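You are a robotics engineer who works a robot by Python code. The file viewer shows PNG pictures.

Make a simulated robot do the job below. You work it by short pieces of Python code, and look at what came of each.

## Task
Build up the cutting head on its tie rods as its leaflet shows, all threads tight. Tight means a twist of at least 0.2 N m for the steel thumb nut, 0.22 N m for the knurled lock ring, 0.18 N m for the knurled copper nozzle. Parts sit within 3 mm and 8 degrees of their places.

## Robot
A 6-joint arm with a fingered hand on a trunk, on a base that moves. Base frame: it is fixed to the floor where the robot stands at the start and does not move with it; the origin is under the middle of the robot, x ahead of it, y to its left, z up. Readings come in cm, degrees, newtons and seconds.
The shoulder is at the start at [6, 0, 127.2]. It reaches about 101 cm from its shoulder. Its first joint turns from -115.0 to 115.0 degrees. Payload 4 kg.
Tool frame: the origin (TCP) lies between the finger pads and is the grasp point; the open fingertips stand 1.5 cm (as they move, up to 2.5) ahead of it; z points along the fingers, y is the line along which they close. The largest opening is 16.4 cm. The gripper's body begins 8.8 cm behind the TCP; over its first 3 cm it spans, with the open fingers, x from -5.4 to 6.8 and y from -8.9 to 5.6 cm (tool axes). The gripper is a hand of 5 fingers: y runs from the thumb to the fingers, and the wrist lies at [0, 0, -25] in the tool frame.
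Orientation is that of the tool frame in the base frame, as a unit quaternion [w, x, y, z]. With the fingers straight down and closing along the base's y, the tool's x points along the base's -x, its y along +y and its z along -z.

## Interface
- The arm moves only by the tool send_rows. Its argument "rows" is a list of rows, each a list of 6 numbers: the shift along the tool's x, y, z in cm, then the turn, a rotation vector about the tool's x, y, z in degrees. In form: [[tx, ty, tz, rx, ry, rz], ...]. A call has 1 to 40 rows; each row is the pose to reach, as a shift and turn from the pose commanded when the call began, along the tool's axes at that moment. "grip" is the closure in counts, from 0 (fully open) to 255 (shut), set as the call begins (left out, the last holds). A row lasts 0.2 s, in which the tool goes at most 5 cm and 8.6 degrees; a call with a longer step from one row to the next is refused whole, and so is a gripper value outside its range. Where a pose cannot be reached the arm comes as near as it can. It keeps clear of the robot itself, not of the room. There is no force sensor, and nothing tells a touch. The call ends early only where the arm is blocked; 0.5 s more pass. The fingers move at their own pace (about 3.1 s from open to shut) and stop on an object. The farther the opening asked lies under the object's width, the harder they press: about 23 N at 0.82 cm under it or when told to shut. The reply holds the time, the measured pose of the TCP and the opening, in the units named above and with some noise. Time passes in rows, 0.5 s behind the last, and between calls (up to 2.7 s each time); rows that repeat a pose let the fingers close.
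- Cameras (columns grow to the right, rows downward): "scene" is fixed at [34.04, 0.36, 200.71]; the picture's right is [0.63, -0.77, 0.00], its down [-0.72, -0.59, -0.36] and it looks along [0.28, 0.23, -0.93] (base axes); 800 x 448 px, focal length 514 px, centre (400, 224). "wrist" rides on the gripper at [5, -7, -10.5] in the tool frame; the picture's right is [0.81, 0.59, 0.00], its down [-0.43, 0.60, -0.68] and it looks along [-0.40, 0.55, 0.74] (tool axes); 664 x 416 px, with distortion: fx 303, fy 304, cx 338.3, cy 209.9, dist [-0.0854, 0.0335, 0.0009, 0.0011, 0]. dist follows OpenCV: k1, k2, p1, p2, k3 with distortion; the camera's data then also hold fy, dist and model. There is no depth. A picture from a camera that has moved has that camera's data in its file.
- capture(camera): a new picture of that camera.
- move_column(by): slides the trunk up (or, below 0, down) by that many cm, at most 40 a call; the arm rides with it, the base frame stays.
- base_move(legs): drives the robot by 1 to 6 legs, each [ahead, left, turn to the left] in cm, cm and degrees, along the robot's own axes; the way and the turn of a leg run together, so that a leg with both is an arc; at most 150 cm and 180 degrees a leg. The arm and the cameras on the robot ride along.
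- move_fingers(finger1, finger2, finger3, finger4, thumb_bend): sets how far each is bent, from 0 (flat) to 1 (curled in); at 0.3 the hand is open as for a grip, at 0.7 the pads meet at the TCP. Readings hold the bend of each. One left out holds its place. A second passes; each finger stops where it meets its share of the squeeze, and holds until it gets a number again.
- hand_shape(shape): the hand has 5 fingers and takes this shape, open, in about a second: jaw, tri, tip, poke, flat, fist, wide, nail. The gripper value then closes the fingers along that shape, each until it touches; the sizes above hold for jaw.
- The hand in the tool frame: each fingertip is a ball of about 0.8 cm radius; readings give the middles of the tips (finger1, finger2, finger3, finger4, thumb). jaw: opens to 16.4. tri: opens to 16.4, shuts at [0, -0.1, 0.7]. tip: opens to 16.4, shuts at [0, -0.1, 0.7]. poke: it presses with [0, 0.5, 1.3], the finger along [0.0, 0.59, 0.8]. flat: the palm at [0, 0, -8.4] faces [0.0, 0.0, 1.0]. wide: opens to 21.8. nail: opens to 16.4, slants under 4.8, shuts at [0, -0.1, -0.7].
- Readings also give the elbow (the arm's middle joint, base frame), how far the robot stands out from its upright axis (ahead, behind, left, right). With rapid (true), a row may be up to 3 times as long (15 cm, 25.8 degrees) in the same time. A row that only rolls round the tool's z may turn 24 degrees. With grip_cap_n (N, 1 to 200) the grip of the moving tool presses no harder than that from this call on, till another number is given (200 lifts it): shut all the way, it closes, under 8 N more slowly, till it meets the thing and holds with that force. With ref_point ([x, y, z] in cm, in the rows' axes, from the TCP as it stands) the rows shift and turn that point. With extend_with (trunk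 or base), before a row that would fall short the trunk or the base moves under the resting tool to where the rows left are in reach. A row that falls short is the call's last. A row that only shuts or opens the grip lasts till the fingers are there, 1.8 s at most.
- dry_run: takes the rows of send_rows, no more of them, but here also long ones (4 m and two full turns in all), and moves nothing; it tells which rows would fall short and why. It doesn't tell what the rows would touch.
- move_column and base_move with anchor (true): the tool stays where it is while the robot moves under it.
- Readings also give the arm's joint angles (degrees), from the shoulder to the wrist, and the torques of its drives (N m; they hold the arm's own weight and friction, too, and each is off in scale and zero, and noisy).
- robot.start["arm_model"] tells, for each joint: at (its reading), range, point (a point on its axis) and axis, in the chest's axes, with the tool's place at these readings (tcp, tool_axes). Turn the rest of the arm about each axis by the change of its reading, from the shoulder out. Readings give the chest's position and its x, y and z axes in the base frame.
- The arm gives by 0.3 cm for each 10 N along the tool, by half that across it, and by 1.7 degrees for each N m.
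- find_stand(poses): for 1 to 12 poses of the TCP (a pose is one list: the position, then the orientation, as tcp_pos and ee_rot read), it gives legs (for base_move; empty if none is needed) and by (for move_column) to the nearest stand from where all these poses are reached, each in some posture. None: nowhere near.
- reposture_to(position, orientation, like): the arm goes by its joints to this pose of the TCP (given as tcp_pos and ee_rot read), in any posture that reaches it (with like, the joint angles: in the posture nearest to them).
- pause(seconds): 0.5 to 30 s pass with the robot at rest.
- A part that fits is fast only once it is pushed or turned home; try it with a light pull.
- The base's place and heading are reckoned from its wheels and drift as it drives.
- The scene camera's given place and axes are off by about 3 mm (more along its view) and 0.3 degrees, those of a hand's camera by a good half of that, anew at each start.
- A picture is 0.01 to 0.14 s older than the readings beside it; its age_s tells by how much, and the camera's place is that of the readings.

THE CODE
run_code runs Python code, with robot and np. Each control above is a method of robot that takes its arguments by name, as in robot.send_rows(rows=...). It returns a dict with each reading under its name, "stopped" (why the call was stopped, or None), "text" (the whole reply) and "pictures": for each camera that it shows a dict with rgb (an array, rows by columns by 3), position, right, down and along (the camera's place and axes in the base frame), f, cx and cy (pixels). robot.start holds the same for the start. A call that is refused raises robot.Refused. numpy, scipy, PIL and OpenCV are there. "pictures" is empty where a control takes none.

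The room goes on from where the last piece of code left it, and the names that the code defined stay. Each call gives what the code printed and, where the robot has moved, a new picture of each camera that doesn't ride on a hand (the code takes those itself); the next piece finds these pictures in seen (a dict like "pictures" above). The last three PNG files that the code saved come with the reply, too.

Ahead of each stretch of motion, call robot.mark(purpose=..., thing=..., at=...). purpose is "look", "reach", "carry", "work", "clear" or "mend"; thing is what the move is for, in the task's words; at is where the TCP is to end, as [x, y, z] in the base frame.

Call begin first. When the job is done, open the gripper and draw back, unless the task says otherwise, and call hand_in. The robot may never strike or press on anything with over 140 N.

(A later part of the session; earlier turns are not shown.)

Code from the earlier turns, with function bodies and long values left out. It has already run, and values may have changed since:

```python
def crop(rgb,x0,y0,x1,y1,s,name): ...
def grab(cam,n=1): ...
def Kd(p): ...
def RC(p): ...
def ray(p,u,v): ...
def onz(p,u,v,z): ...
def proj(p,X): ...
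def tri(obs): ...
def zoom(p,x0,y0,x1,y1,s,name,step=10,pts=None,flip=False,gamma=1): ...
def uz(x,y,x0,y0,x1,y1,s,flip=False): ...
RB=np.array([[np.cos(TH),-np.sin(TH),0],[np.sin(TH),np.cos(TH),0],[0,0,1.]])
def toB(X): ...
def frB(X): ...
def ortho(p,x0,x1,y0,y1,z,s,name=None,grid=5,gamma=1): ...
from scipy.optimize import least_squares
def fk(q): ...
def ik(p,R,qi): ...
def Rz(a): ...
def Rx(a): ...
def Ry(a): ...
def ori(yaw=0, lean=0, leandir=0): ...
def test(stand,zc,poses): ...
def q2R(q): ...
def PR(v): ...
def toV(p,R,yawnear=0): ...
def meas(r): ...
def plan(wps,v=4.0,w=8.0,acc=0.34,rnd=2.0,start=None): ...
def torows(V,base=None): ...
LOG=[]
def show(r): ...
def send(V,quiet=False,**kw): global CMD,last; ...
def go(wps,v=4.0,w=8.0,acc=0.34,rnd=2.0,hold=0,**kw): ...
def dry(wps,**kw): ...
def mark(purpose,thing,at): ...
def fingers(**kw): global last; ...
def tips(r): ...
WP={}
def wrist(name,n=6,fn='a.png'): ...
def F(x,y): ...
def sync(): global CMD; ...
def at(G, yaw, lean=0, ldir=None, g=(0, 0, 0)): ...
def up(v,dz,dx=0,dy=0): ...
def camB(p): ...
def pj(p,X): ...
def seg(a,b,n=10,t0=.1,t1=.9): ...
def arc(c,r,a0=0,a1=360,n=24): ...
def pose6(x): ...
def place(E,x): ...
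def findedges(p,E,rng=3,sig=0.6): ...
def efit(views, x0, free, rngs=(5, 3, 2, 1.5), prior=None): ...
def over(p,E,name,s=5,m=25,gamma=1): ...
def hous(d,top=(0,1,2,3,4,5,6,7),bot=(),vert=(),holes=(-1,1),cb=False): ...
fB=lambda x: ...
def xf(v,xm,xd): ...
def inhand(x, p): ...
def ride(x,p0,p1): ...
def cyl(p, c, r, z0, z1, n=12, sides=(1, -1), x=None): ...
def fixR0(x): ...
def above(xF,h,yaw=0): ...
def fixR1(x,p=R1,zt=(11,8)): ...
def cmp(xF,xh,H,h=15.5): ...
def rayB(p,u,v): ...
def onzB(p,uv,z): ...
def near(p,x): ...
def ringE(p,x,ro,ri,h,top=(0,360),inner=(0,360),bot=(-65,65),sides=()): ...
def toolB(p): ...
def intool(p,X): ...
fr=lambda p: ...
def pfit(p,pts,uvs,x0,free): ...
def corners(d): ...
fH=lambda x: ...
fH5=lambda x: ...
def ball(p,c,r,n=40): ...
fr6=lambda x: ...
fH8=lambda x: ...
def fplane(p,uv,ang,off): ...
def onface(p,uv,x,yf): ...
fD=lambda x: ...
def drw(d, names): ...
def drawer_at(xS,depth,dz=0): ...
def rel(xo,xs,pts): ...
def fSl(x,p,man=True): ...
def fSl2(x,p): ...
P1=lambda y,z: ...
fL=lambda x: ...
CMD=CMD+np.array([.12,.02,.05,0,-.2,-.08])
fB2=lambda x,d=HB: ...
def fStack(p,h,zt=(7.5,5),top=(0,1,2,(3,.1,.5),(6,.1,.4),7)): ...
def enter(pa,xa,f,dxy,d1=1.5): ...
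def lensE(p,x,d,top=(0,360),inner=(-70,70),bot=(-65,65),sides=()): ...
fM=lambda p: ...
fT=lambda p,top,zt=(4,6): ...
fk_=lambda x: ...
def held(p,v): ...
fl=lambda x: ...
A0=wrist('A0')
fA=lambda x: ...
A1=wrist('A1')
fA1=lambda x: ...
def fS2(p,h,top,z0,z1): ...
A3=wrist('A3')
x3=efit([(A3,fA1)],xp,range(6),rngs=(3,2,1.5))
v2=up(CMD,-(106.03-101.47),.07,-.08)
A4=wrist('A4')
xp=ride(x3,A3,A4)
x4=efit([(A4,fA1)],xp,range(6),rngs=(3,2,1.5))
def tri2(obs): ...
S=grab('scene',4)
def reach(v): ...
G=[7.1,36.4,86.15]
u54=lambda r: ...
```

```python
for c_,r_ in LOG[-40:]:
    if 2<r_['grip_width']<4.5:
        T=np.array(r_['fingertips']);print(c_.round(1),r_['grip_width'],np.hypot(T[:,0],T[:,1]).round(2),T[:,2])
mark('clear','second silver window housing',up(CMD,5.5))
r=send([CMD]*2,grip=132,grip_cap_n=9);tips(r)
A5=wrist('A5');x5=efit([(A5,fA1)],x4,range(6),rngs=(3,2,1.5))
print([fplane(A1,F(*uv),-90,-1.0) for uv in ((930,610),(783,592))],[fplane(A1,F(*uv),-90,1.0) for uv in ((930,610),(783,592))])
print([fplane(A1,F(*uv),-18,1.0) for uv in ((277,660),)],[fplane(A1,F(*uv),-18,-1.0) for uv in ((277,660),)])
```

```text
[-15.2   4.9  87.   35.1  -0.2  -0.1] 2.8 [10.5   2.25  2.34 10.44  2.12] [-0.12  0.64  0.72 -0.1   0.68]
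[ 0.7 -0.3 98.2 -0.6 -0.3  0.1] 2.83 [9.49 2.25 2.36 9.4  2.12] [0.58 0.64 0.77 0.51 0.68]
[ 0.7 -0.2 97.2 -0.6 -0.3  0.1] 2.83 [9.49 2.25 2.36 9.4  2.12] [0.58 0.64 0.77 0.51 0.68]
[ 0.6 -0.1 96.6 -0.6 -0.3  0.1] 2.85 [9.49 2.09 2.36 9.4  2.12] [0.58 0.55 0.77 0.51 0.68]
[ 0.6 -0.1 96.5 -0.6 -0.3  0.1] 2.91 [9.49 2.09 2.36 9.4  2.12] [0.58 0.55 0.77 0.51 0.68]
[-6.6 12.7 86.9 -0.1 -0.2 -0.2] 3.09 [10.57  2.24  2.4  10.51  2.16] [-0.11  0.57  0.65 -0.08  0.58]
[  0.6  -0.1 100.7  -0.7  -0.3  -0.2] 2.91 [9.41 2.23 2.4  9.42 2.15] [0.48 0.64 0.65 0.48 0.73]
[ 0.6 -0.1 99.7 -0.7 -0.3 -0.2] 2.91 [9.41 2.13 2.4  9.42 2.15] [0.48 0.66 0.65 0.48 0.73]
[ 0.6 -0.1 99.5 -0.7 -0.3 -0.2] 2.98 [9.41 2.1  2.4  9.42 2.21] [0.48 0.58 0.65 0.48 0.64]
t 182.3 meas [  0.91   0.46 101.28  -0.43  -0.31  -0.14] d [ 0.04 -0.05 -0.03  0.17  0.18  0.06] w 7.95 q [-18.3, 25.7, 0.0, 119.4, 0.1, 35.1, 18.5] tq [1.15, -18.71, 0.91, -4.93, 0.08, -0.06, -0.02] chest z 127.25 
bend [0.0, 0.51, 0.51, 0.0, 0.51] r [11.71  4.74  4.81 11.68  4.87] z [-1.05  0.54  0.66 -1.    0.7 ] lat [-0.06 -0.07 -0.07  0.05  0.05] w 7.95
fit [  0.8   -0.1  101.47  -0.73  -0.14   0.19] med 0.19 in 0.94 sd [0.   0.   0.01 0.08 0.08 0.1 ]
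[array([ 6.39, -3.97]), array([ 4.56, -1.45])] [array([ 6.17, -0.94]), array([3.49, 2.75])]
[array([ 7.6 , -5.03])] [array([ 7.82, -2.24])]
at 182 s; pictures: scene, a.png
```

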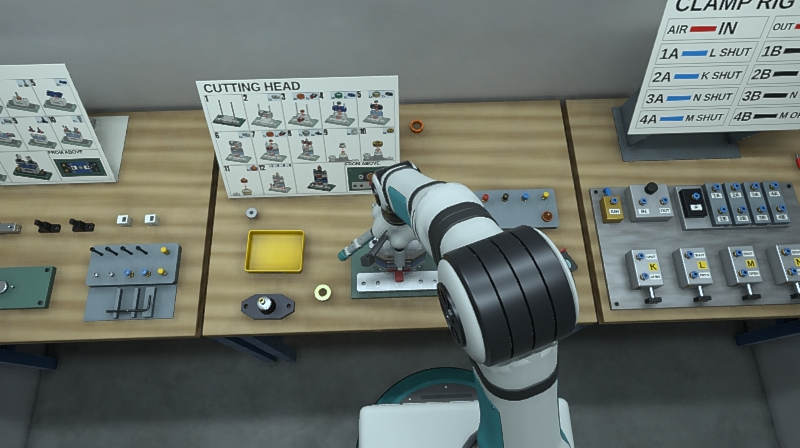

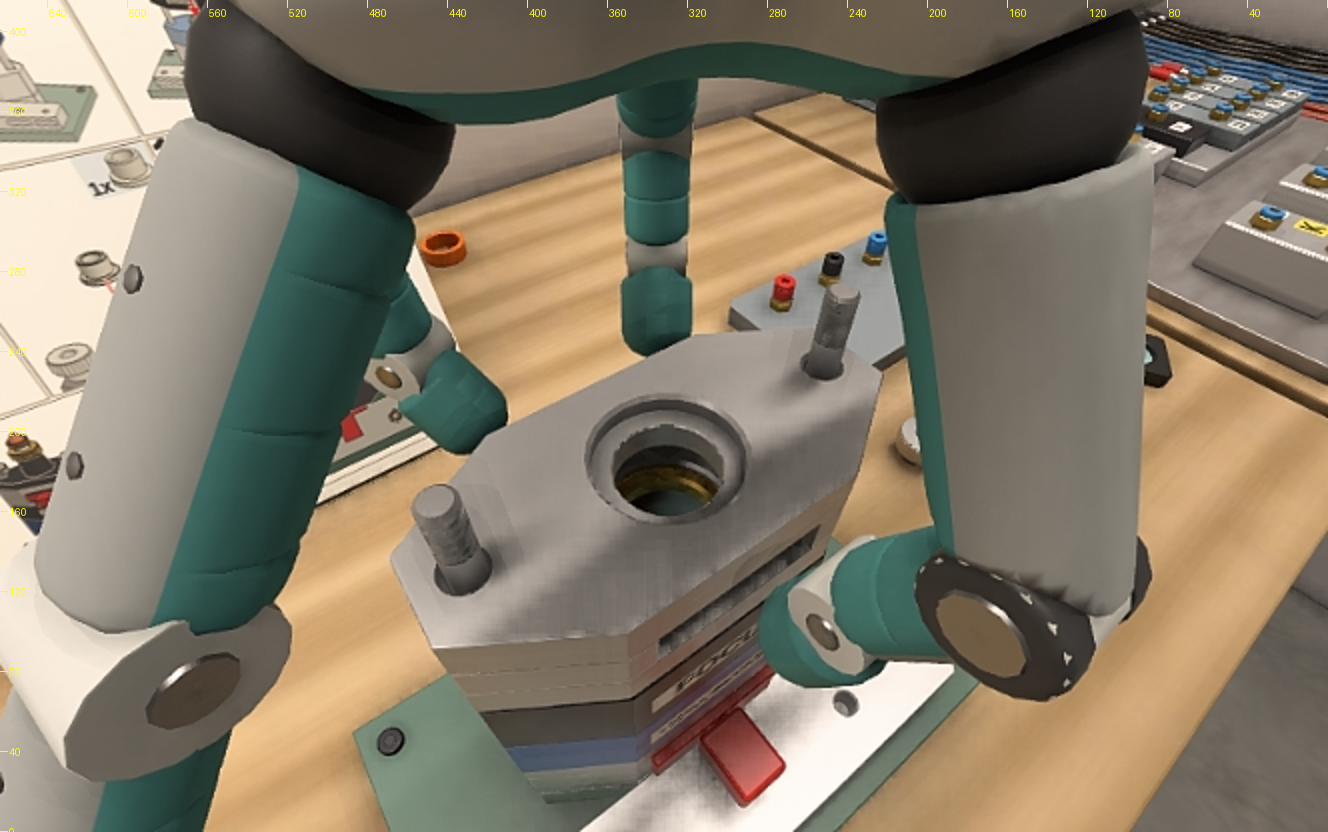

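```python
gR=np.r_[1.35*np.cos(np.radians(162)),1.35*np.sin(np.radians(162)),.72]
vR=at([7.1,36.4,86.15],82,4.5,ldir=20,g=gR);print(vR)
mark('reach','second orange ring',vR)
vh=np.r_[11.5,27.5,106.5,vR[3:]]
go([up(CMD,5.6),np.r_[5,8,107.5,25,1,.4],vh],v=3.6,w=8.4,rnd=1.5)
b=lambda r:round(.3+(9-r)/20.5,3)
fingers(finger1=b(1.9),finger3=b(4.35),finger4=b(4.35),finger2=b(3.9),thumb_bend=b(3.9))
r=robot.move_column(by=-13);last=r;CMD=up(CMD,-13);show(r);tips(r)
O0=wrist('O0')
```

```text
[ 7.35234422 35.02127699 86.76346986 82.          4.22861679  1.53909064]
t 185.7 meas [ 11.48  27.53 106.56  81.88   4.31   1.67] d [-0.02  0.03  0.06 -0.12  0.08  0.14] w 7.96 q [-2.5, 51.2, 0.0, 65.3, 1.9, 59.1, -80.4] tq [1.61, -28.74, 0.64, -6.73, 0.03, -0.27, 0.01] chest z 127.15 
bend [0.21, 0.54, 0.52, 0.2, 0.54] r [ 9.95  4.06  4.47 10.05  4.11] z [0.48 0.77 0.59 0.3  0.73] lat [ 0.07  0.11 -0.14  0.05 -0.04] w 8.01
t 189.2 meas [11.31 27.49 93.69 81.88  4.3   1.93] d [-0.19 -0.01  0.19 -0.12  0.07  0.39] w 4.31 q [-2.5, 51.1, 0.0, 65.4, 1.9, 59.0, -80.3] tq [1.45, -27.99, 0.78, -7.31, 0.09, -0.27, -0.02] chest z 114.22 
bend [0.45, 0.54, 0.52, 0.39, 0.54] r [5.42 4.06 4.47 7.01 4.11] z [1.56 0.77 0.59 1.16 0.73] lat [-0.06  0.11 -0.14  0.06 -0.04] w 4.31
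at 189 s; pictures: scene, a.png
```

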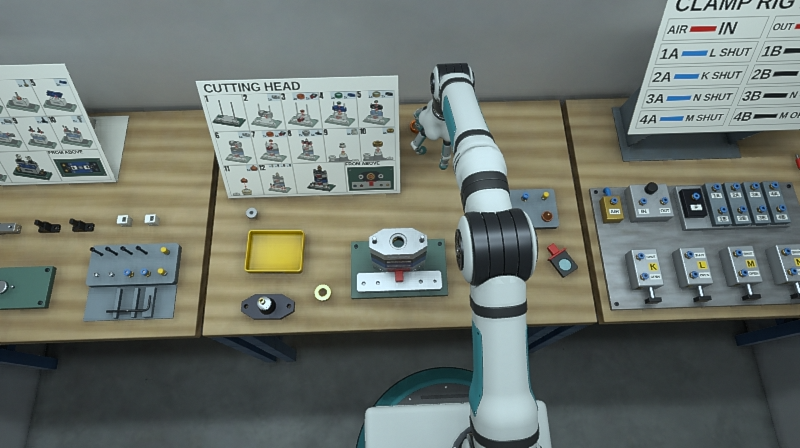

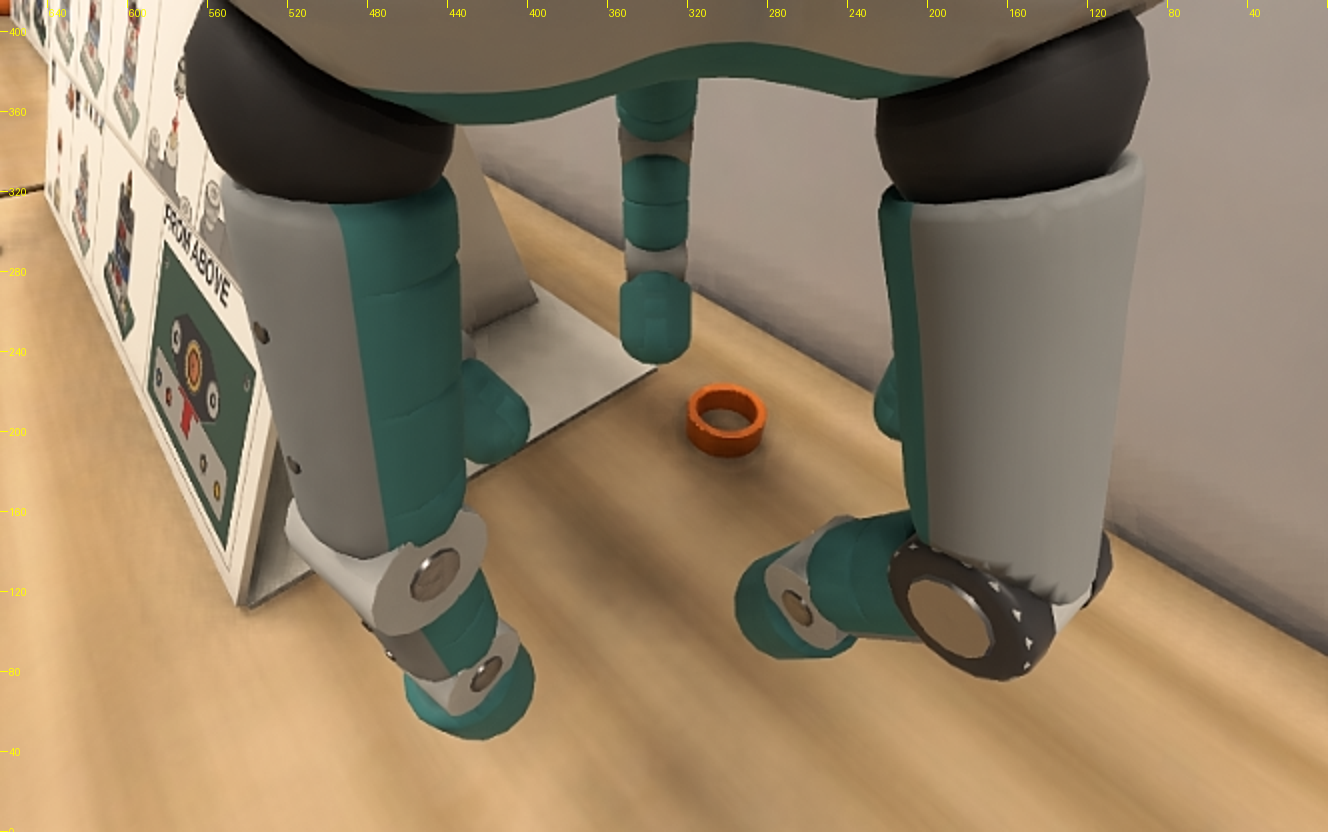

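```python
r=robot.capture(camera='wrist');print({k:v for k,v in r.items() if k not in('pictures',)})
O0=wrist('O0')
c0=onzB(O0,F(726,409),86.12);print(c0)
fR=lambda p:(lambda x:ringE(p,x,1.69,1.33,1.22,sides=(1,-1)))
xO=efit([(O0,fR(O0))],np.r_[c0,0,0,0],[0,1,2],rngs=(3,2,1.5))
over(O0,fR(O0)(xO),'b.png',s=10)
print(onzB(O0,F(657,369),85.1),onzB(O0,F(243,603),84.95),onzB(O0,F(538,300),85.1),[onzB(O0,F(*u),84.9).round(1) for u in((700,290),(1200,583),(500,183))])
```

```text
{'stopped': None, 'text': 'taken', 'taken': ''}
[ 6.94088233 36.39003835 86.12      ]
fit [ 6.84 36.64 85.85  0.    0.    0.  ] med 0.14 in 0.98 sd [0.03 0.04 0.05]
[ 2.21040371 37.00910292 85.1       ] [ 1.54098806 18.08215784 84.95      ] [-6.43335862 36.36361796 85.1       ] [array([-1.4, 44.1, 84.9]), array([24.5, 43.5, 84.9]), array([-21.7,  44. ,  84.9])]
at 189 s; pictures: a.png, b.png
```

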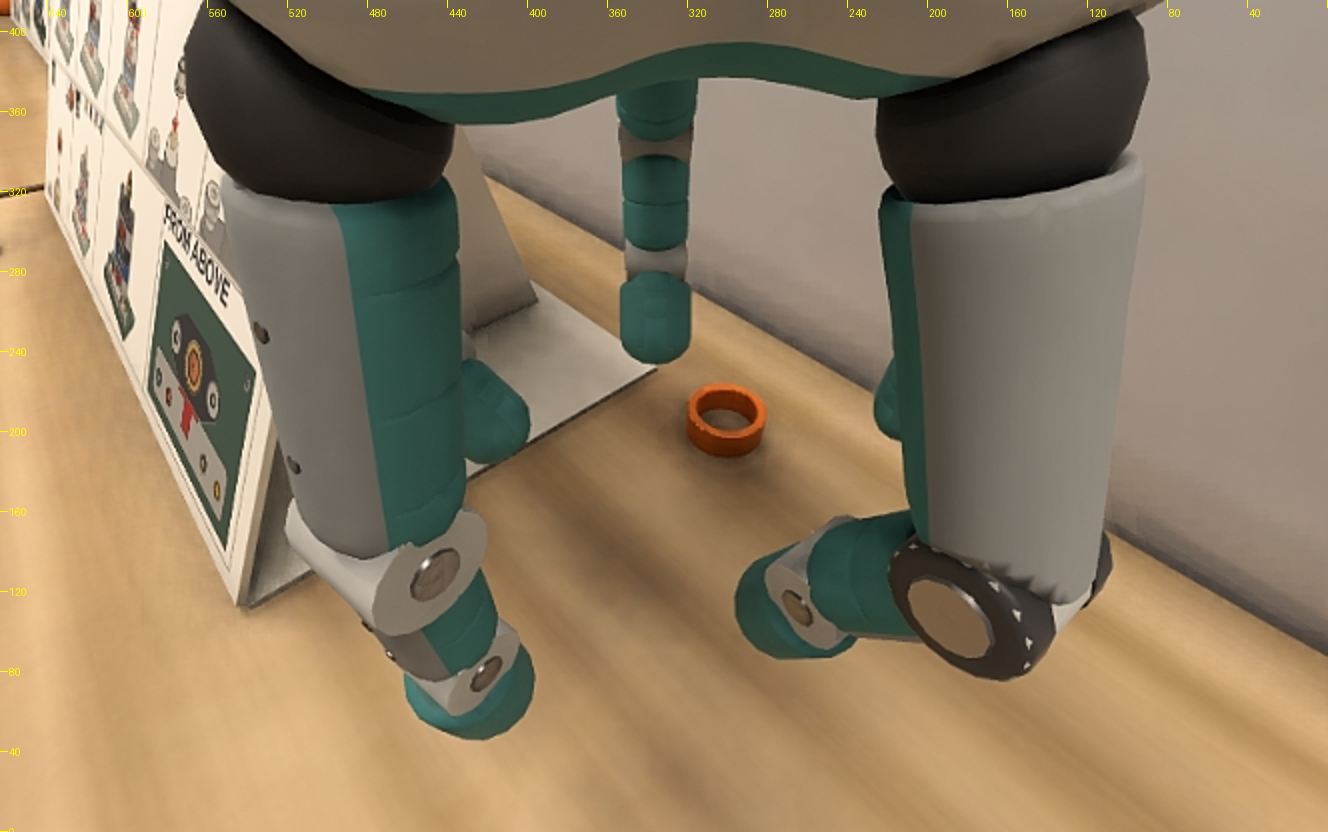

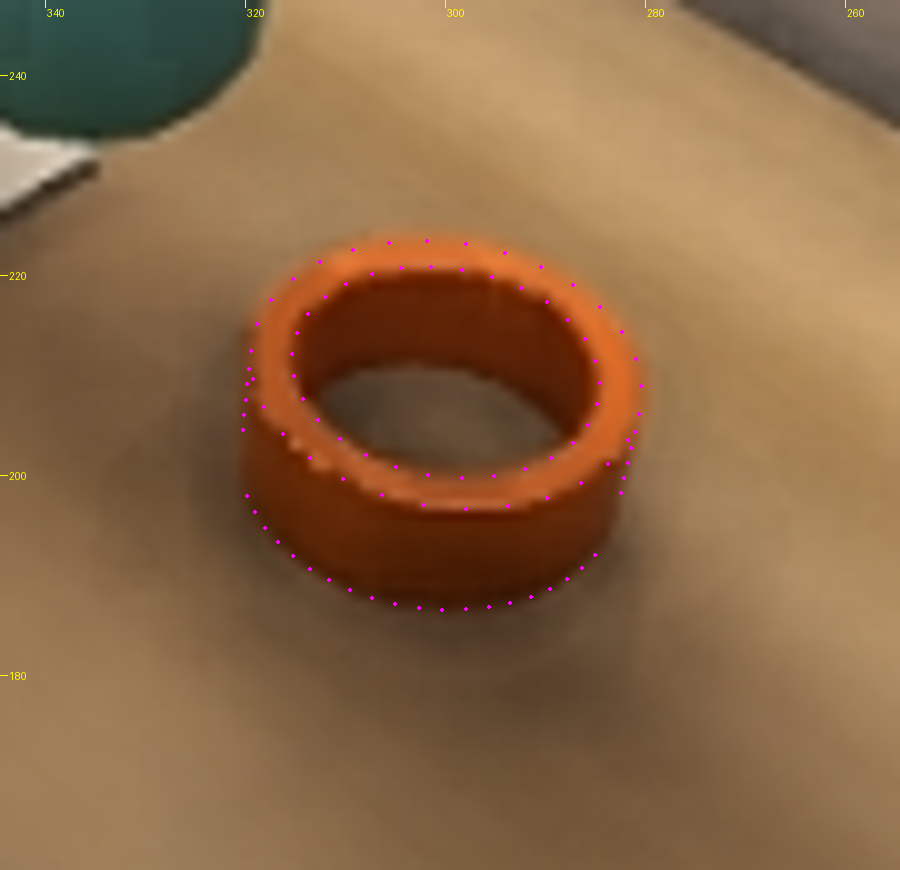

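```python
fingers(finger1=b(1.9),finger4=b(4.35))
vR=at([6.9,36.5,86.15],82,4.5,ldir=20,g=gR);print(vR)
dry([up(vR,2.6,.3,-.6)])
```

```text
bend [0.55, 0.54, 0.52, 0.44, 0.54] r [3.46 4.06 4.47 6.06 4.11] z [1.39 0.77 0.59 1.19 0.73] lat [ 0.09  0.11 -0.14  0.08 -0.04] w 3.02
[ 7.15234422 35.12127699 86.76346986 82.          4.22861679  1.53909064]
5 rows
every row is in reach
fingertips at the last pose, as now bent (base frame): [[88.8, 37.0, 87.8], [87.1, 41.1, 88.7], [91.2, 44.1, 89.2], [96.7, 41.3, 88.6], [93.2, 36.2, 88.6]]
at 190 s; pictures: scene
```

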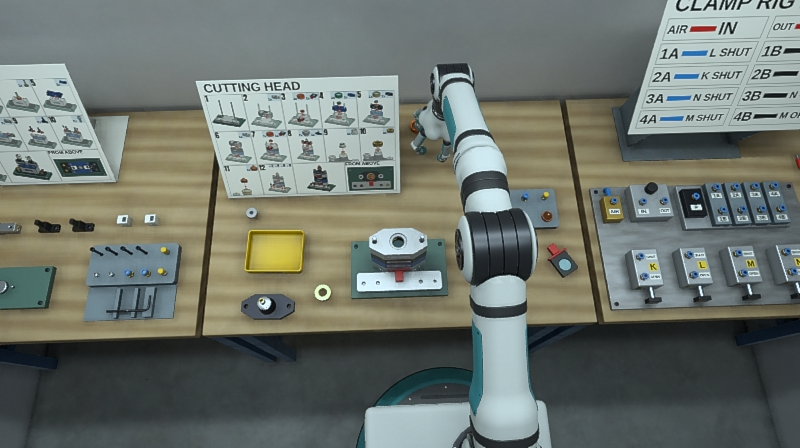

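```python
r=go([up(vR,4.5,1.6,-2.5),up(vR,3.0,.2,-.3)],v=2.5,grip_cap_n=30);tips(r)
O1=wrist('O1')
```

```text
t 192.7 meas [ 7.4  34.74 89.82 81.73  4.26  1.56] d [ 0.05 -0.09  0.06 -0.27  0.03  0.03] w 2.46 q [-5.4, 74.9, 0.0, 27.2, 1.5, 73.4, -76.9] tq [1.51, -32.39, 0.73, -7.2, 0.13, -0.27, -0.05] chest z 114.22 
bend [0.64, 0.54, 0.52, 0.52, 0.54] r [2.01 4.06 4.47 4.61 4.11] z [0.6  0.77 0.59 0.71 0.73] lat [-0.    0.11 -0.14 -0.04 -0.04] w 2.46
at 193 s; pictures: scene, a.png
```

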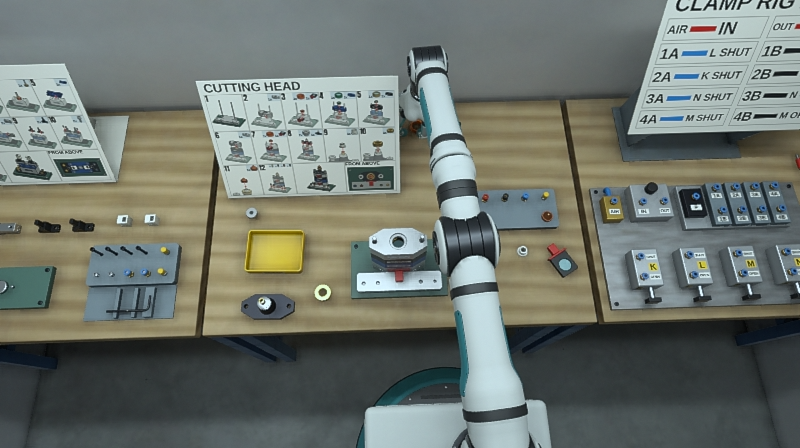

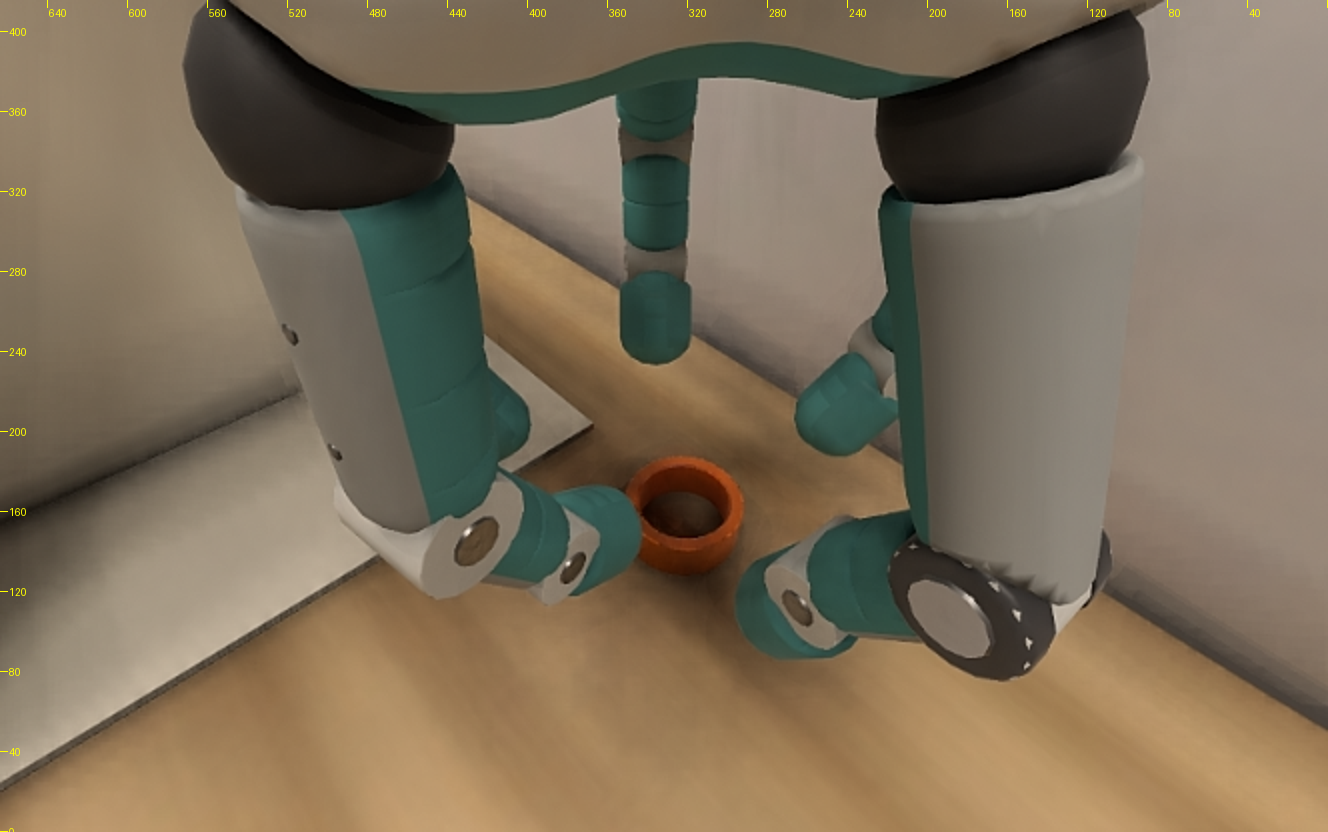

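```python
fR1=lambda x:ringE(O1,x,1.69,1.33,1.22,top=(-60,230),inner=(-70,240),bot=(-45,65))
xO1=efit([(O1,fR1)],xO,[0,1,2],rngs=(4,3,2,1.5))
xO2=efit([(O1,fR1),(O0,fR(O0))],xO,[0,1,2],rngs=(3,2,1.5))
over(O1,fR1(xO1),'b.png',s=10)
def tipsB(v,T=None):
    p,R=PR(v);T=np.array(last['fingertips'] if T is None else T);return (T@R.T+p).round(2)
print(tipsB(vR))
for n in ('M0','M1','N0','N1','R0','R1'):
    print(n,WP[n]['cmd'].round(2))
```

```text
fit [ 6.9  36.49 85.96  0.    0.    0.  ] med 0.26 in 0.92 sd [0.01 0.02 0.03]
fit [ 6.93 36.47 86.02  0.    0.    0.  ] med 0.25 in 0.95 sd [0.01 0.01 0.02]
[[ 7.48 33.19 86.01]
 [ 3.6  33.17 85.94]
 [ 4.02 38.36 86.5 ]
 [ 9.19 39.29 86.3 ]
 [11.2  34.57 85.88]]
M0 [-14.95   4.8   93.    35.     0.     0.  ]
M1 [-15.15   4.9   86.97  35.1   -0.25  -0.1 ]
N0 [-6.5 12.9 93.   0.   0.   0. ]
N1 [-6.58 12.62 87.03 -0.1  -0.25 -0.2 ]
R0 [  0.85   3.21 111.76 179.7   -7.64  -0.16]
R1 [  0.88   3.2  106.82 179.04  -6.76  -0.02]
at 193 s; pictures: b.png
```

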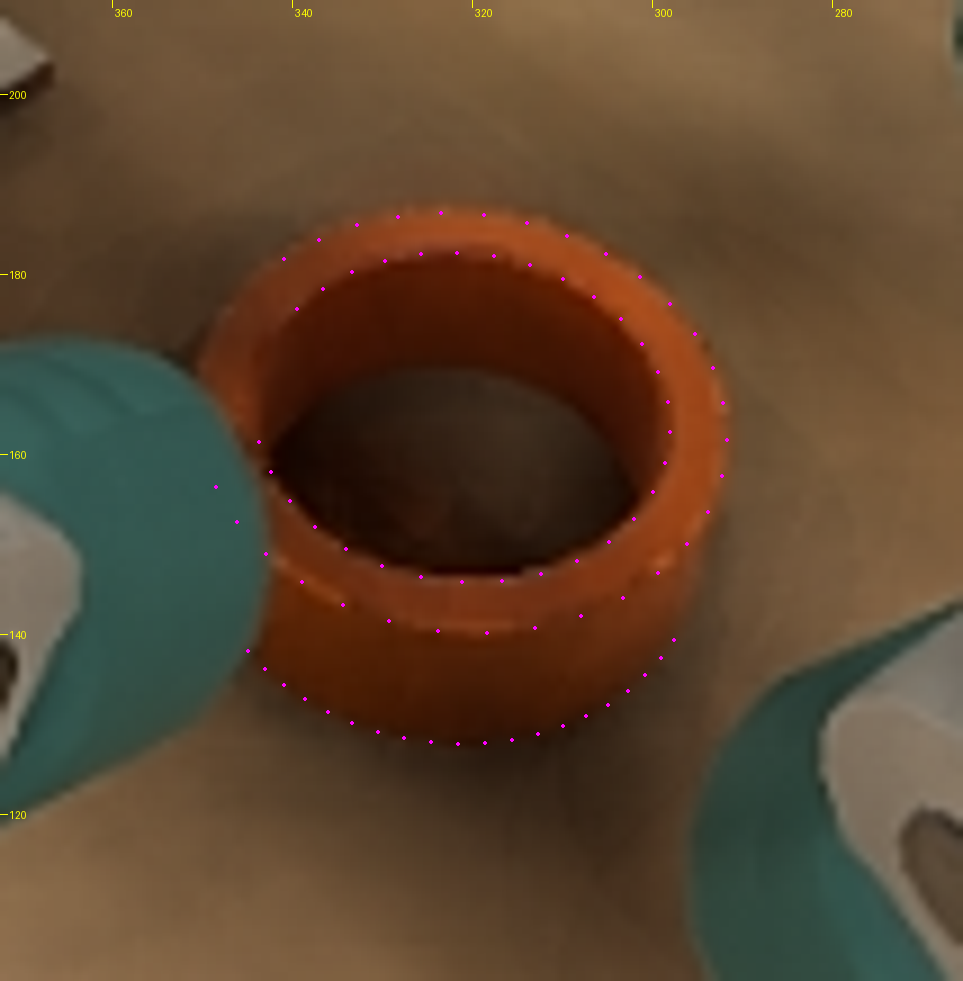

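```python
vR=at([6.92,36.48,86.08],82,2.2,ldir=35,g=gR);print(vR,tipsB(vR))
t=robot.dry_run(rows=torows([vR]))['text'];print(t)
if t.startswith('every'):
    go([up(vR,1.5),vR],v=1.5,rnd=.3,grip_cap_n=10)
    r=fingers(finger1=.75,finger3=.64,finger4=.64)
    O2=wrist('O2')
```

```text
[ 7.16976098 35.12860755 86.75250122 82.          1.8021345   1.26186816] [[ 7.5  33.17 86.08]
 [ 3.62 33.14 86.  ]
 [ 4.03 38.35 86.33]
 [ 9.21 39.27 86.13]
 [11.22 34.54 85.91]]
would fall short: row 1 (row 1: joint 5 at its end (1 is at the shoulder); short by 1.3 cm and 1.0 degrees; no clear posture reaches the last pose from here; it does with the base 10.0 cm ahead and 0.0 to the left; it does with the tool turned by [8.0, -13.0, 0.0] degrees about the base axes; with extend_with the robot looks for a place from which the rows are in reach)
fingertips at the last pose, as now bent (base frame): [[89.9, 38.7, 86.2], [87.3, 41.7, 86.2], [91.4, 44.7, 86.5], [95.5, 41.4, 86.3], [93.4, 36.8, 86.0]]
at 193 s; pictures: scene
```

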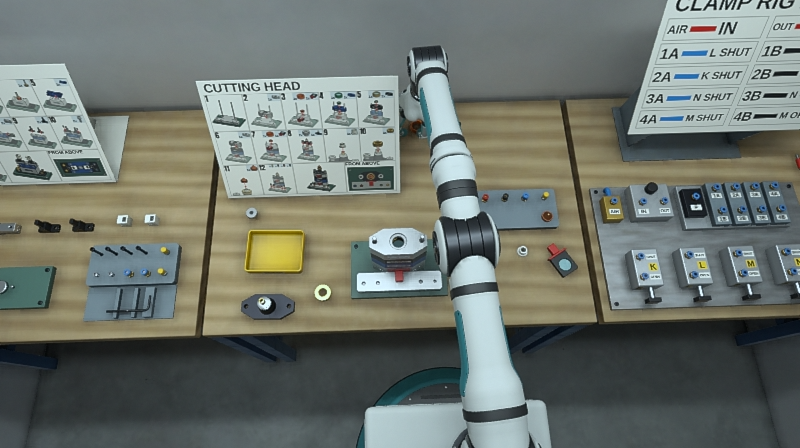

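```python
for lean in (2.6,3,3.3,3.6,4,4.5):
    v=at([6.92,36.48,86.08],82,lean,ldir=15,g=gR)
    print(lean,robot.dry_run(rows=torows([up(v,1.5),v]))['text'][:110].replace('\n',' '),tipsB(v)[:,2])
```

```text
2.6 would fall short: row 1, 2 (row 1: joint 5 at its end (1 is at the shoulder); short by 0.3 cm and 1.0 degrees; [86.05 85.92 86.33 86.19 85.93]
3 every row is in reach fingertips at the last pose, as now bent (base frame): [[89.9, 38.7, 86.1], [87.3, 41.7, [86.02 85.91 86.34 86.2  85.91]
3.3 every row is in reach fingertips at the last pose, as now bent (base frame): [[89.9, 38.7, 86.1], [87.3, 41.7, [86.01 85.89 86.36 86.21 85.9 ]
3.6 every row is in reach fingertips at the last pose, as now bent (base frame): [[89.9, 38.7, 86.1], [87.3, 41.7, [85.99 85.88 86.37 86.22 85.88]
4 every row is in reach fingertips at the last pose, as now bent (base frame): [[89.9, 38.7, 86.1], [87.3, 41.7, [85.97 85.86 86.39 86.24 85.86]
4.5 every row is in reach fingertips at the last pose, as now bent (base frame): [[89.9, 38.7, 86.0], [87.3, 41.7, [85.94 85.84 86.41 86.26 85.84]
at 193 s; pictures: scene
```

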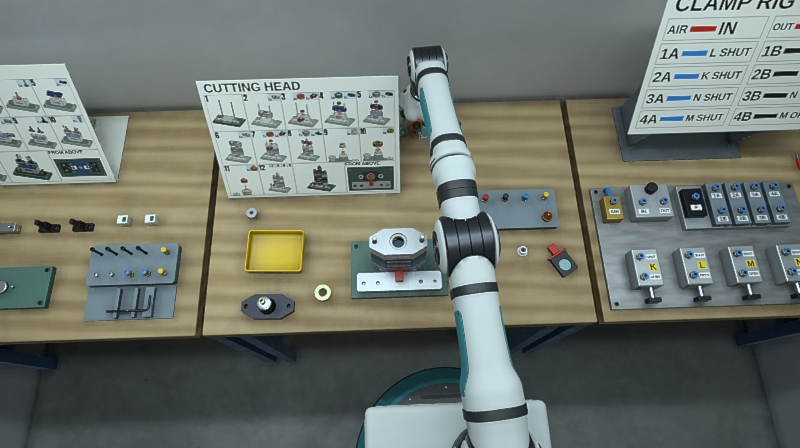

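```python
vR=at([6.92,36.48,86.08],82,3.3,ldir=15,g=gR)
go([up(vR,1.5),vR],v=1.5,rnd=.3,grip_cap_n=10)
r=fingers(finger1=.75,finger3=.64,finger4=.64)
O2=wrist('O2')
```

```text
t 194.5 meas [ 7.09 34.98 86.88 82.1   3.56  0.89] d [-0.07 -0.13  0.16  0.1   0.37  0.03] w 2.46 q [-5.8, 82.8, 0.0, 16.6, 0.6, 76.9, -76.6] tq [1.42, -32.59, 0.76, -7.26, 0.05, -0.18, -0.01] chest z 114.17 
bend [0.72, 0.54, 0.58, 0.55, 0.54] r [0.51 4.06 3.11 3.62 4.11] z [0.3  0.77 0.84 1.06 0.73] lat [ 0.09  0.11  0.04 -0.04 -0.04] w 2.44
at 197 s; pictures: scene, a.png
```

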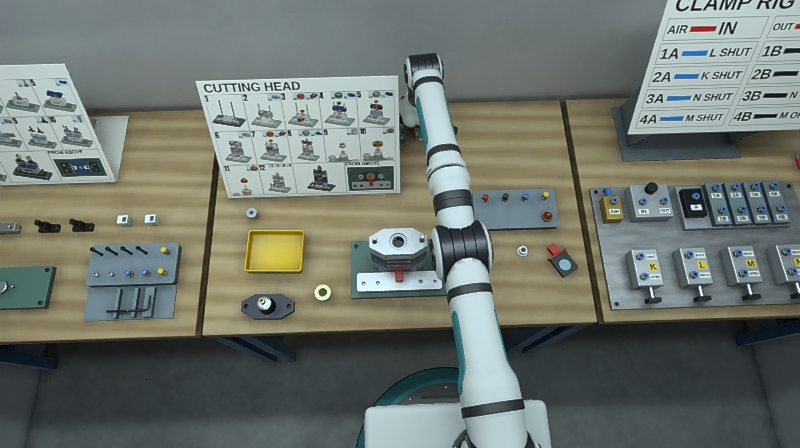

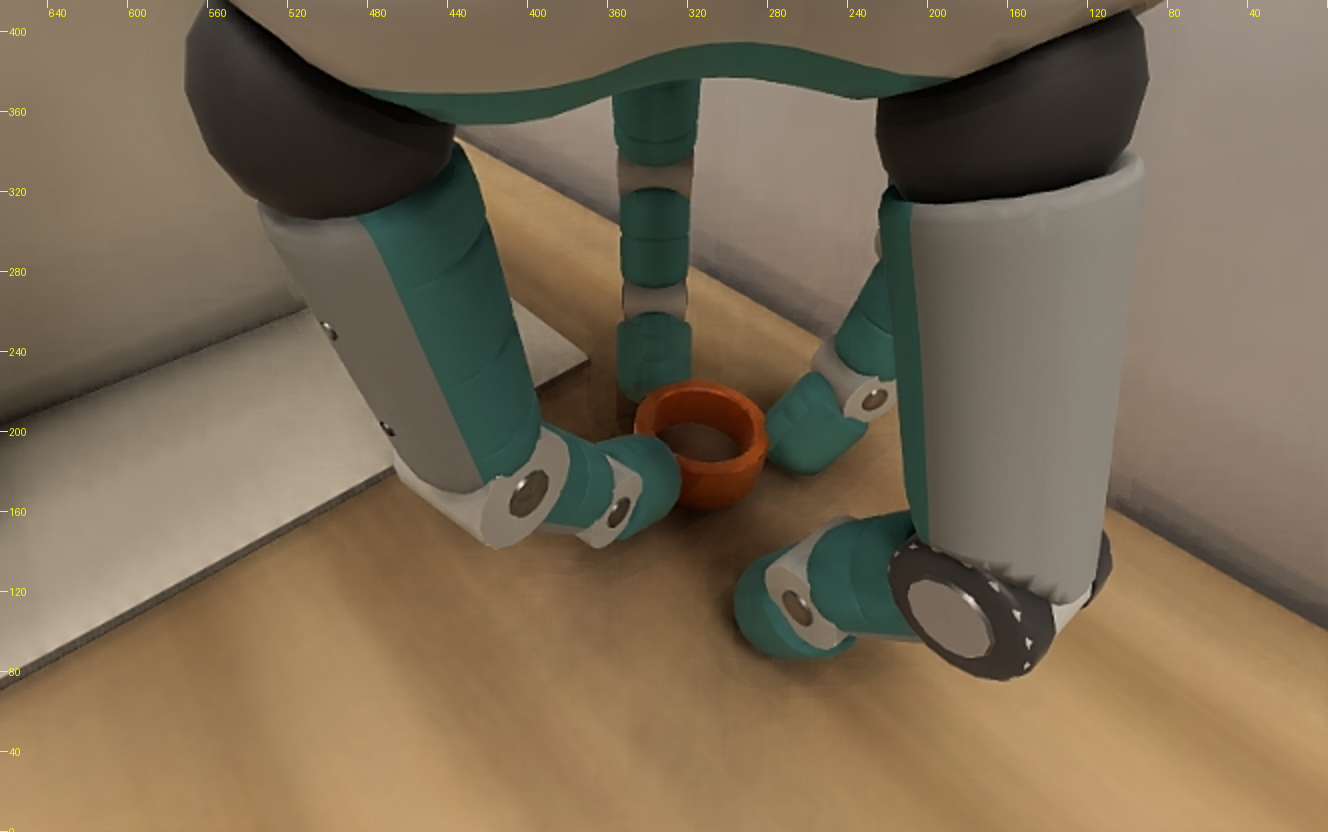

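```python
O2=wrist('O2',fn=None)
fR2=lambda x:ringE(O2,x,1.69,1.33,1.22,top=(-10,250),inner=(-20,260),bot=(-20,60))
xO2=efit([(O2,fR2)],xO1,range(3),rngs=(6,4,3,2,1.5))
xO2=efit([(O2,fR2)],xO2,[0,1,2,4,5],rngs=(3,2,1.5))
over(O2,fR2(xO2),'b.png',s=8,m=45,gamma=.7)
print(intool(O2,xO2[:3]))
```

```text
fit [ 7.02 36.1  86.55  0.    0.    0.  ] med 0.25 in 0.82 sd [0.02 0.03 0.03]
fit [ 7.03 36.09 86.57  0.   -0.72  0.3 ] med 0.31 in 0.8 sd [0.02 0.03 0.04 0.62 0.54]
[-0.94316048  0.29329842  0.50972406]
at 197 s; pictures: b.png
```

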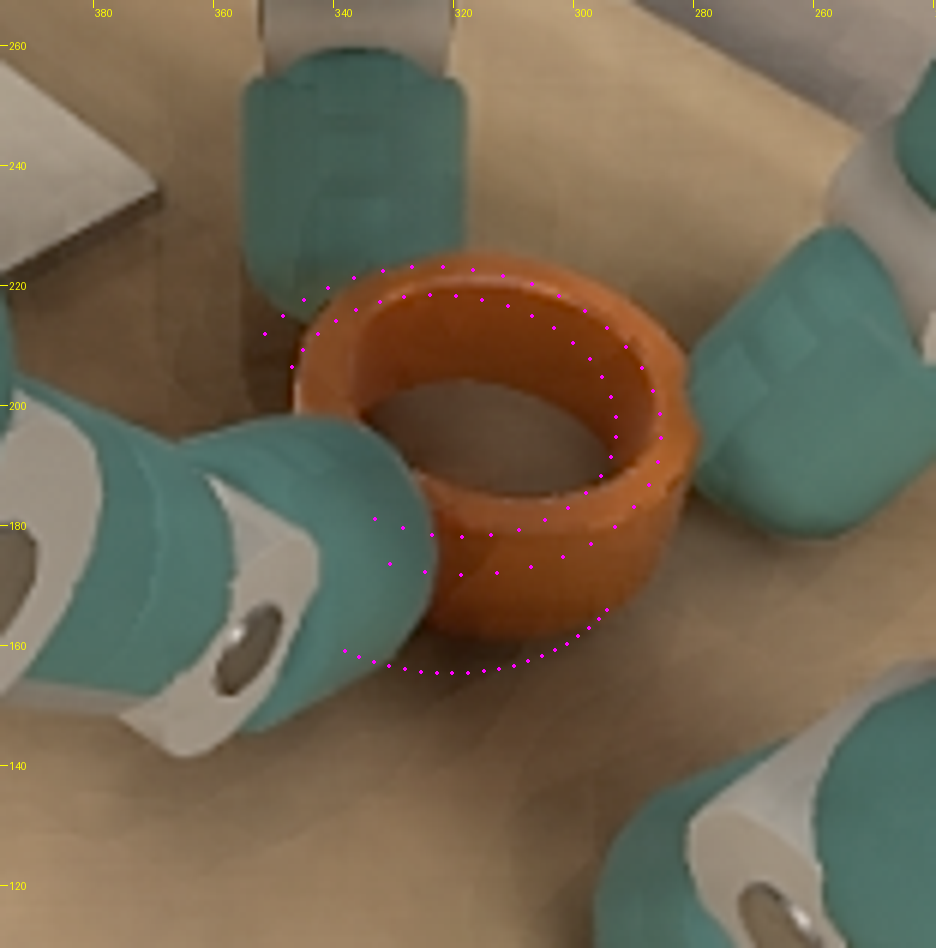

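```python
def ringpts(p,outer,inner,bot,x0,ro=1.69,ri=1.33,h=1.22,free=(0,1,2,4,5)):
    # fit circles to clicked pixels
    x=np.array(x0,float);free=list(free)
    def res(y):
        z=x.copy();z[free]=y;t,R=pose6(z);n=R[:,2];o=[]
        for L,rr,dz in((outer,ro,0),(inner,ri,0),(bot,ro,-h)):
            c=t+n*dz
            for uv in L:
                C,d=rayB(p,*uv);X=C+d*((c-C)@n)/(d@n);o.append(np.linalg.norm(X-c)-rr)
        return np.array(o)
    s=least_squares(res,x[free]);x[free]=s.x;print('rp',x.round(2),abs(s.fun).max().round(2));return x
c0=onzB(O2,(313.5,202),86.2)
xO2=efit([(O2,fR2)],np.r_[c0,0,6,0],[0,1,2,4,5],rngs=(3,2,1.5))
over(O2,fR2(xO2),'b.png',s=8,m=45,gamma=.7)
print(intool(O2,xO2[:3]))
```

```text
fit [ 6.91 36.88 86.2   0.   -4.15 -0.14] med 0.26 in 0.94 sd [0.01 0.02 0.03 0.37 0.34]
[-1.68521327  0.51680151  0.93132368]
at 197 s; pictures: b.png
```

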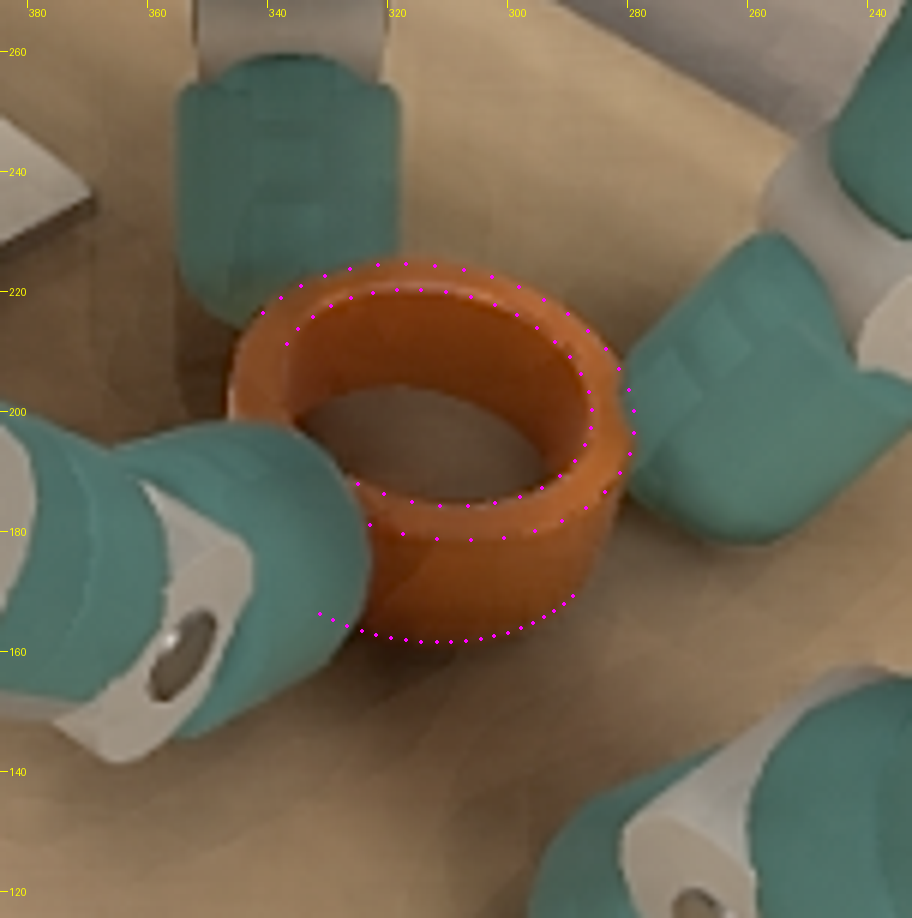

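```python
mark('carry','second orange ring',[.8,-1.8,103])
r=go([up(CMD,1.2,0,-.15),np.r_[8.2,33.3,90,82,4,1.3]],v=1.2,rnd=.5);tips(r)
O3=wrist('O3')
fR3=lambda p:(lambda x:ringE(p,x,1.69,1.33,1.22,top=(-10,250),inner=(-20,260),bot=(-20,60)))
xp=ride(xO2,O2,O3);xO3=efit([(O3,fR3(O3))],xp,[0,1,2,4,5],rngs=(3,2,1.5));print(xp.round(2),intool(O3,xO3[:3]))
over(O3,fR3(O3)(xO3),'b.png',s=8,m=45,gamma=.7)
```

```text
t 198.9 meas [ 8.12 33.18 90.   82.1   4.01  1.31] d [-0.08 -0.12  0.    0.1   0.01  0.01] w 2.43 q [-5.0, 68.3, 0.0, 39.2, 1.1, 68.3, -77.7] tq [1.41, -32.19, 0.9, -7.19, 0.09, -0.28, -0.03] chest z 114.17 
bend [0.72, 0.54, 0.59, 0.55, 0.54] r [0.51 4.06 2.97 3.67 4.11] z [0.3  0.77 0.85 0.94 0.73] lat [ 0.09  0.11  0.05  0.04 -0.04] w 2.43
fit [ 8.   35.13 89.27 -0.1  -4.08  0.25] med 0.26 in 0.79 sd [0.01 0.02 0.03 0.37 0.37]
[ 7.97 35.08 89.27 -0.1  -3.7   0.33] [-1.74308285  0.49501554  0.93132296]
at 199 s; pictures: scene, a.png, b.png
```

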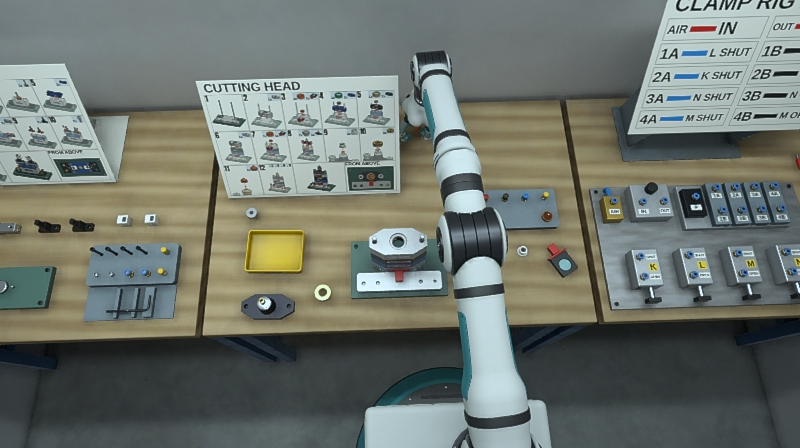

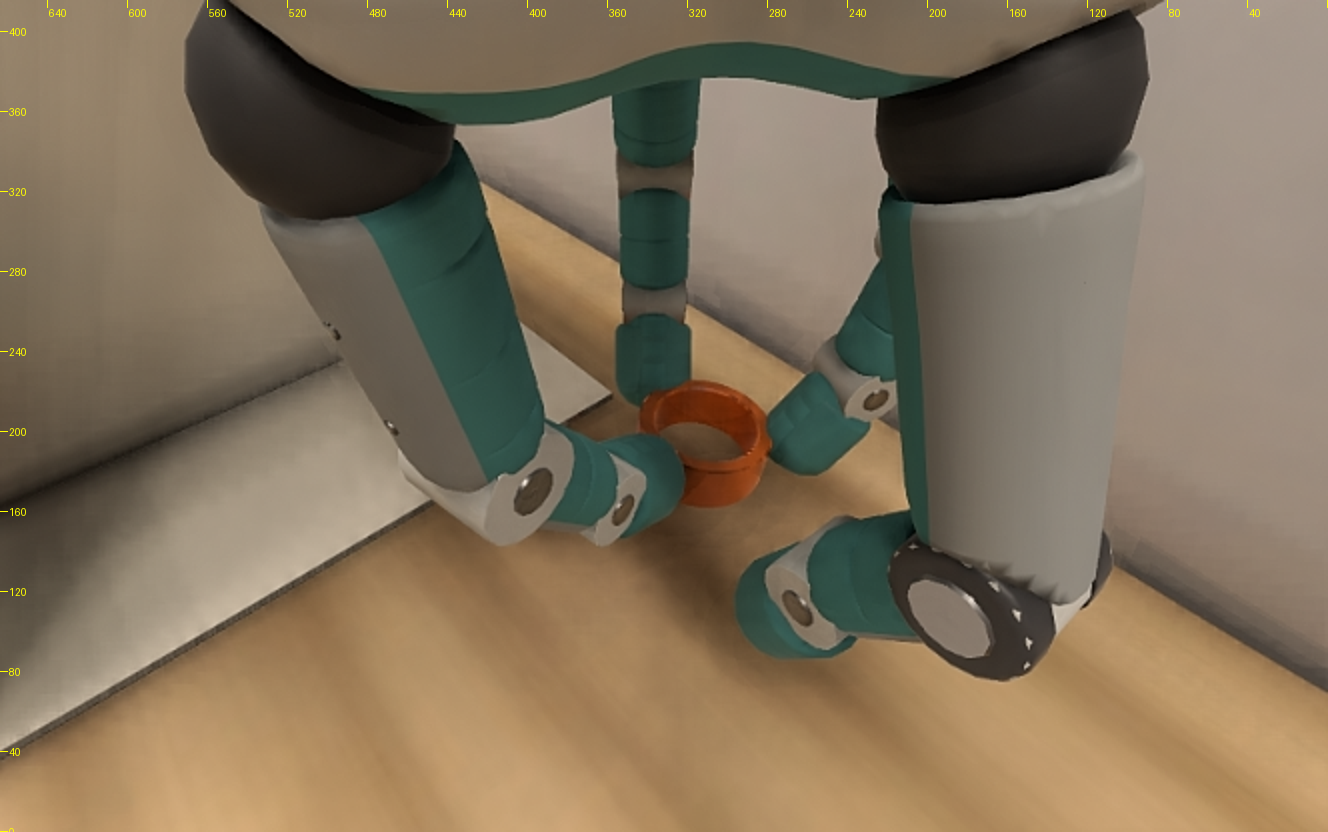

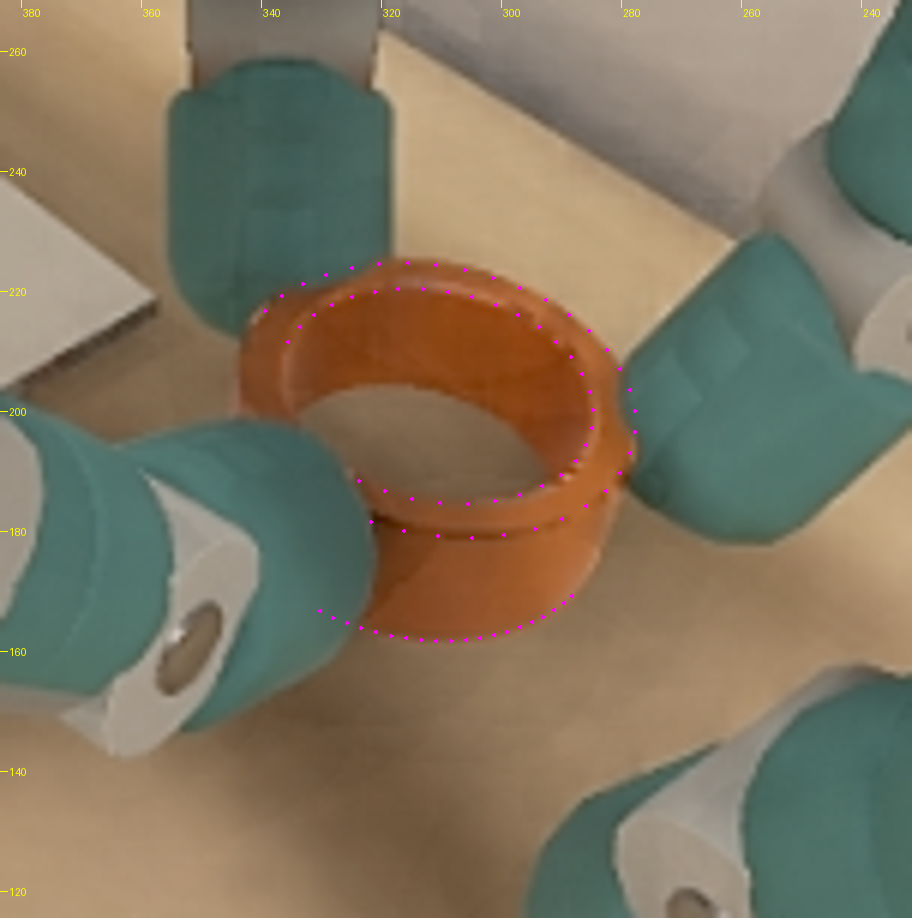

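```python
vP=xf(CMD,xO3,np.r_[.8,-.1,101.47+1.22+.8,xO3[3]-10.7,-1,0]);print(vP)
wp=[np.r_[12,27,94,80,4.5,1],np.r_[8,12,106.5,75,6,.5],up(vP,3,.5,2),up(vP,2),vP]
dry(wp)
r=go(wp,v=3.2,rnd=1.2,hold=1);tips(r)
O4=wrist('O4')
xp=ride(xO3,O3,O4);xO4=efit([(O4,fR3(O4))],xp,[0,1,2,4,5],rngs=(3,2,1.5));print(xp.round(2),intool(O4,xO4[:3]))
```

```text
[  0.64025349  -1.97300429 104.11736121  71.35912624   7.13404249  -0.46286202]
14 rows
every row is in reach
fingertips at the last pose, as now bent (base frame): [[58.6, 20.1, 103.7], [55.6, 22.7, 103.2], [59.7, 23.4, 103.5], [62.7, 20.8, 103.5], [60.6, 16.8, 103.3]]
t 202.8 meas [  0.61  -2.11 104.16  71.38   7.52  -0.5 ] d [-0.03 -0.14  0.04  0.02  0.39 -0.04] w 2.43 q [-21.5, 1.0, 0.0, 124.7, -4.2, 47.6, -47.6] tq [0.74, -12.73, 0.74, -6.32, -0.01, -0.21, 0.02] chest z 114.19 
bend [0.72, 0.54, 0.59, 0.55, 0.54] r [0.51 4.06 2.97 3.67 4.11] z [0.3  0.77 0.85 0.94 0.73] lat [ 0.09  0.11  0.05  0.04 -0.04] w 2.43
fit [  0.94  -0.3  103.49 -10.78  -2.09   1.32] med 0.23 in 0.89 sd [0.01 0.03 0.03 0.31 0.36]
[  0.92  -0.31 103.46 -10.78  -0.63  -0.03] [-1.7687545   0.4832399   0.89620052]
at 203 s; pictures: scene, a.png
```

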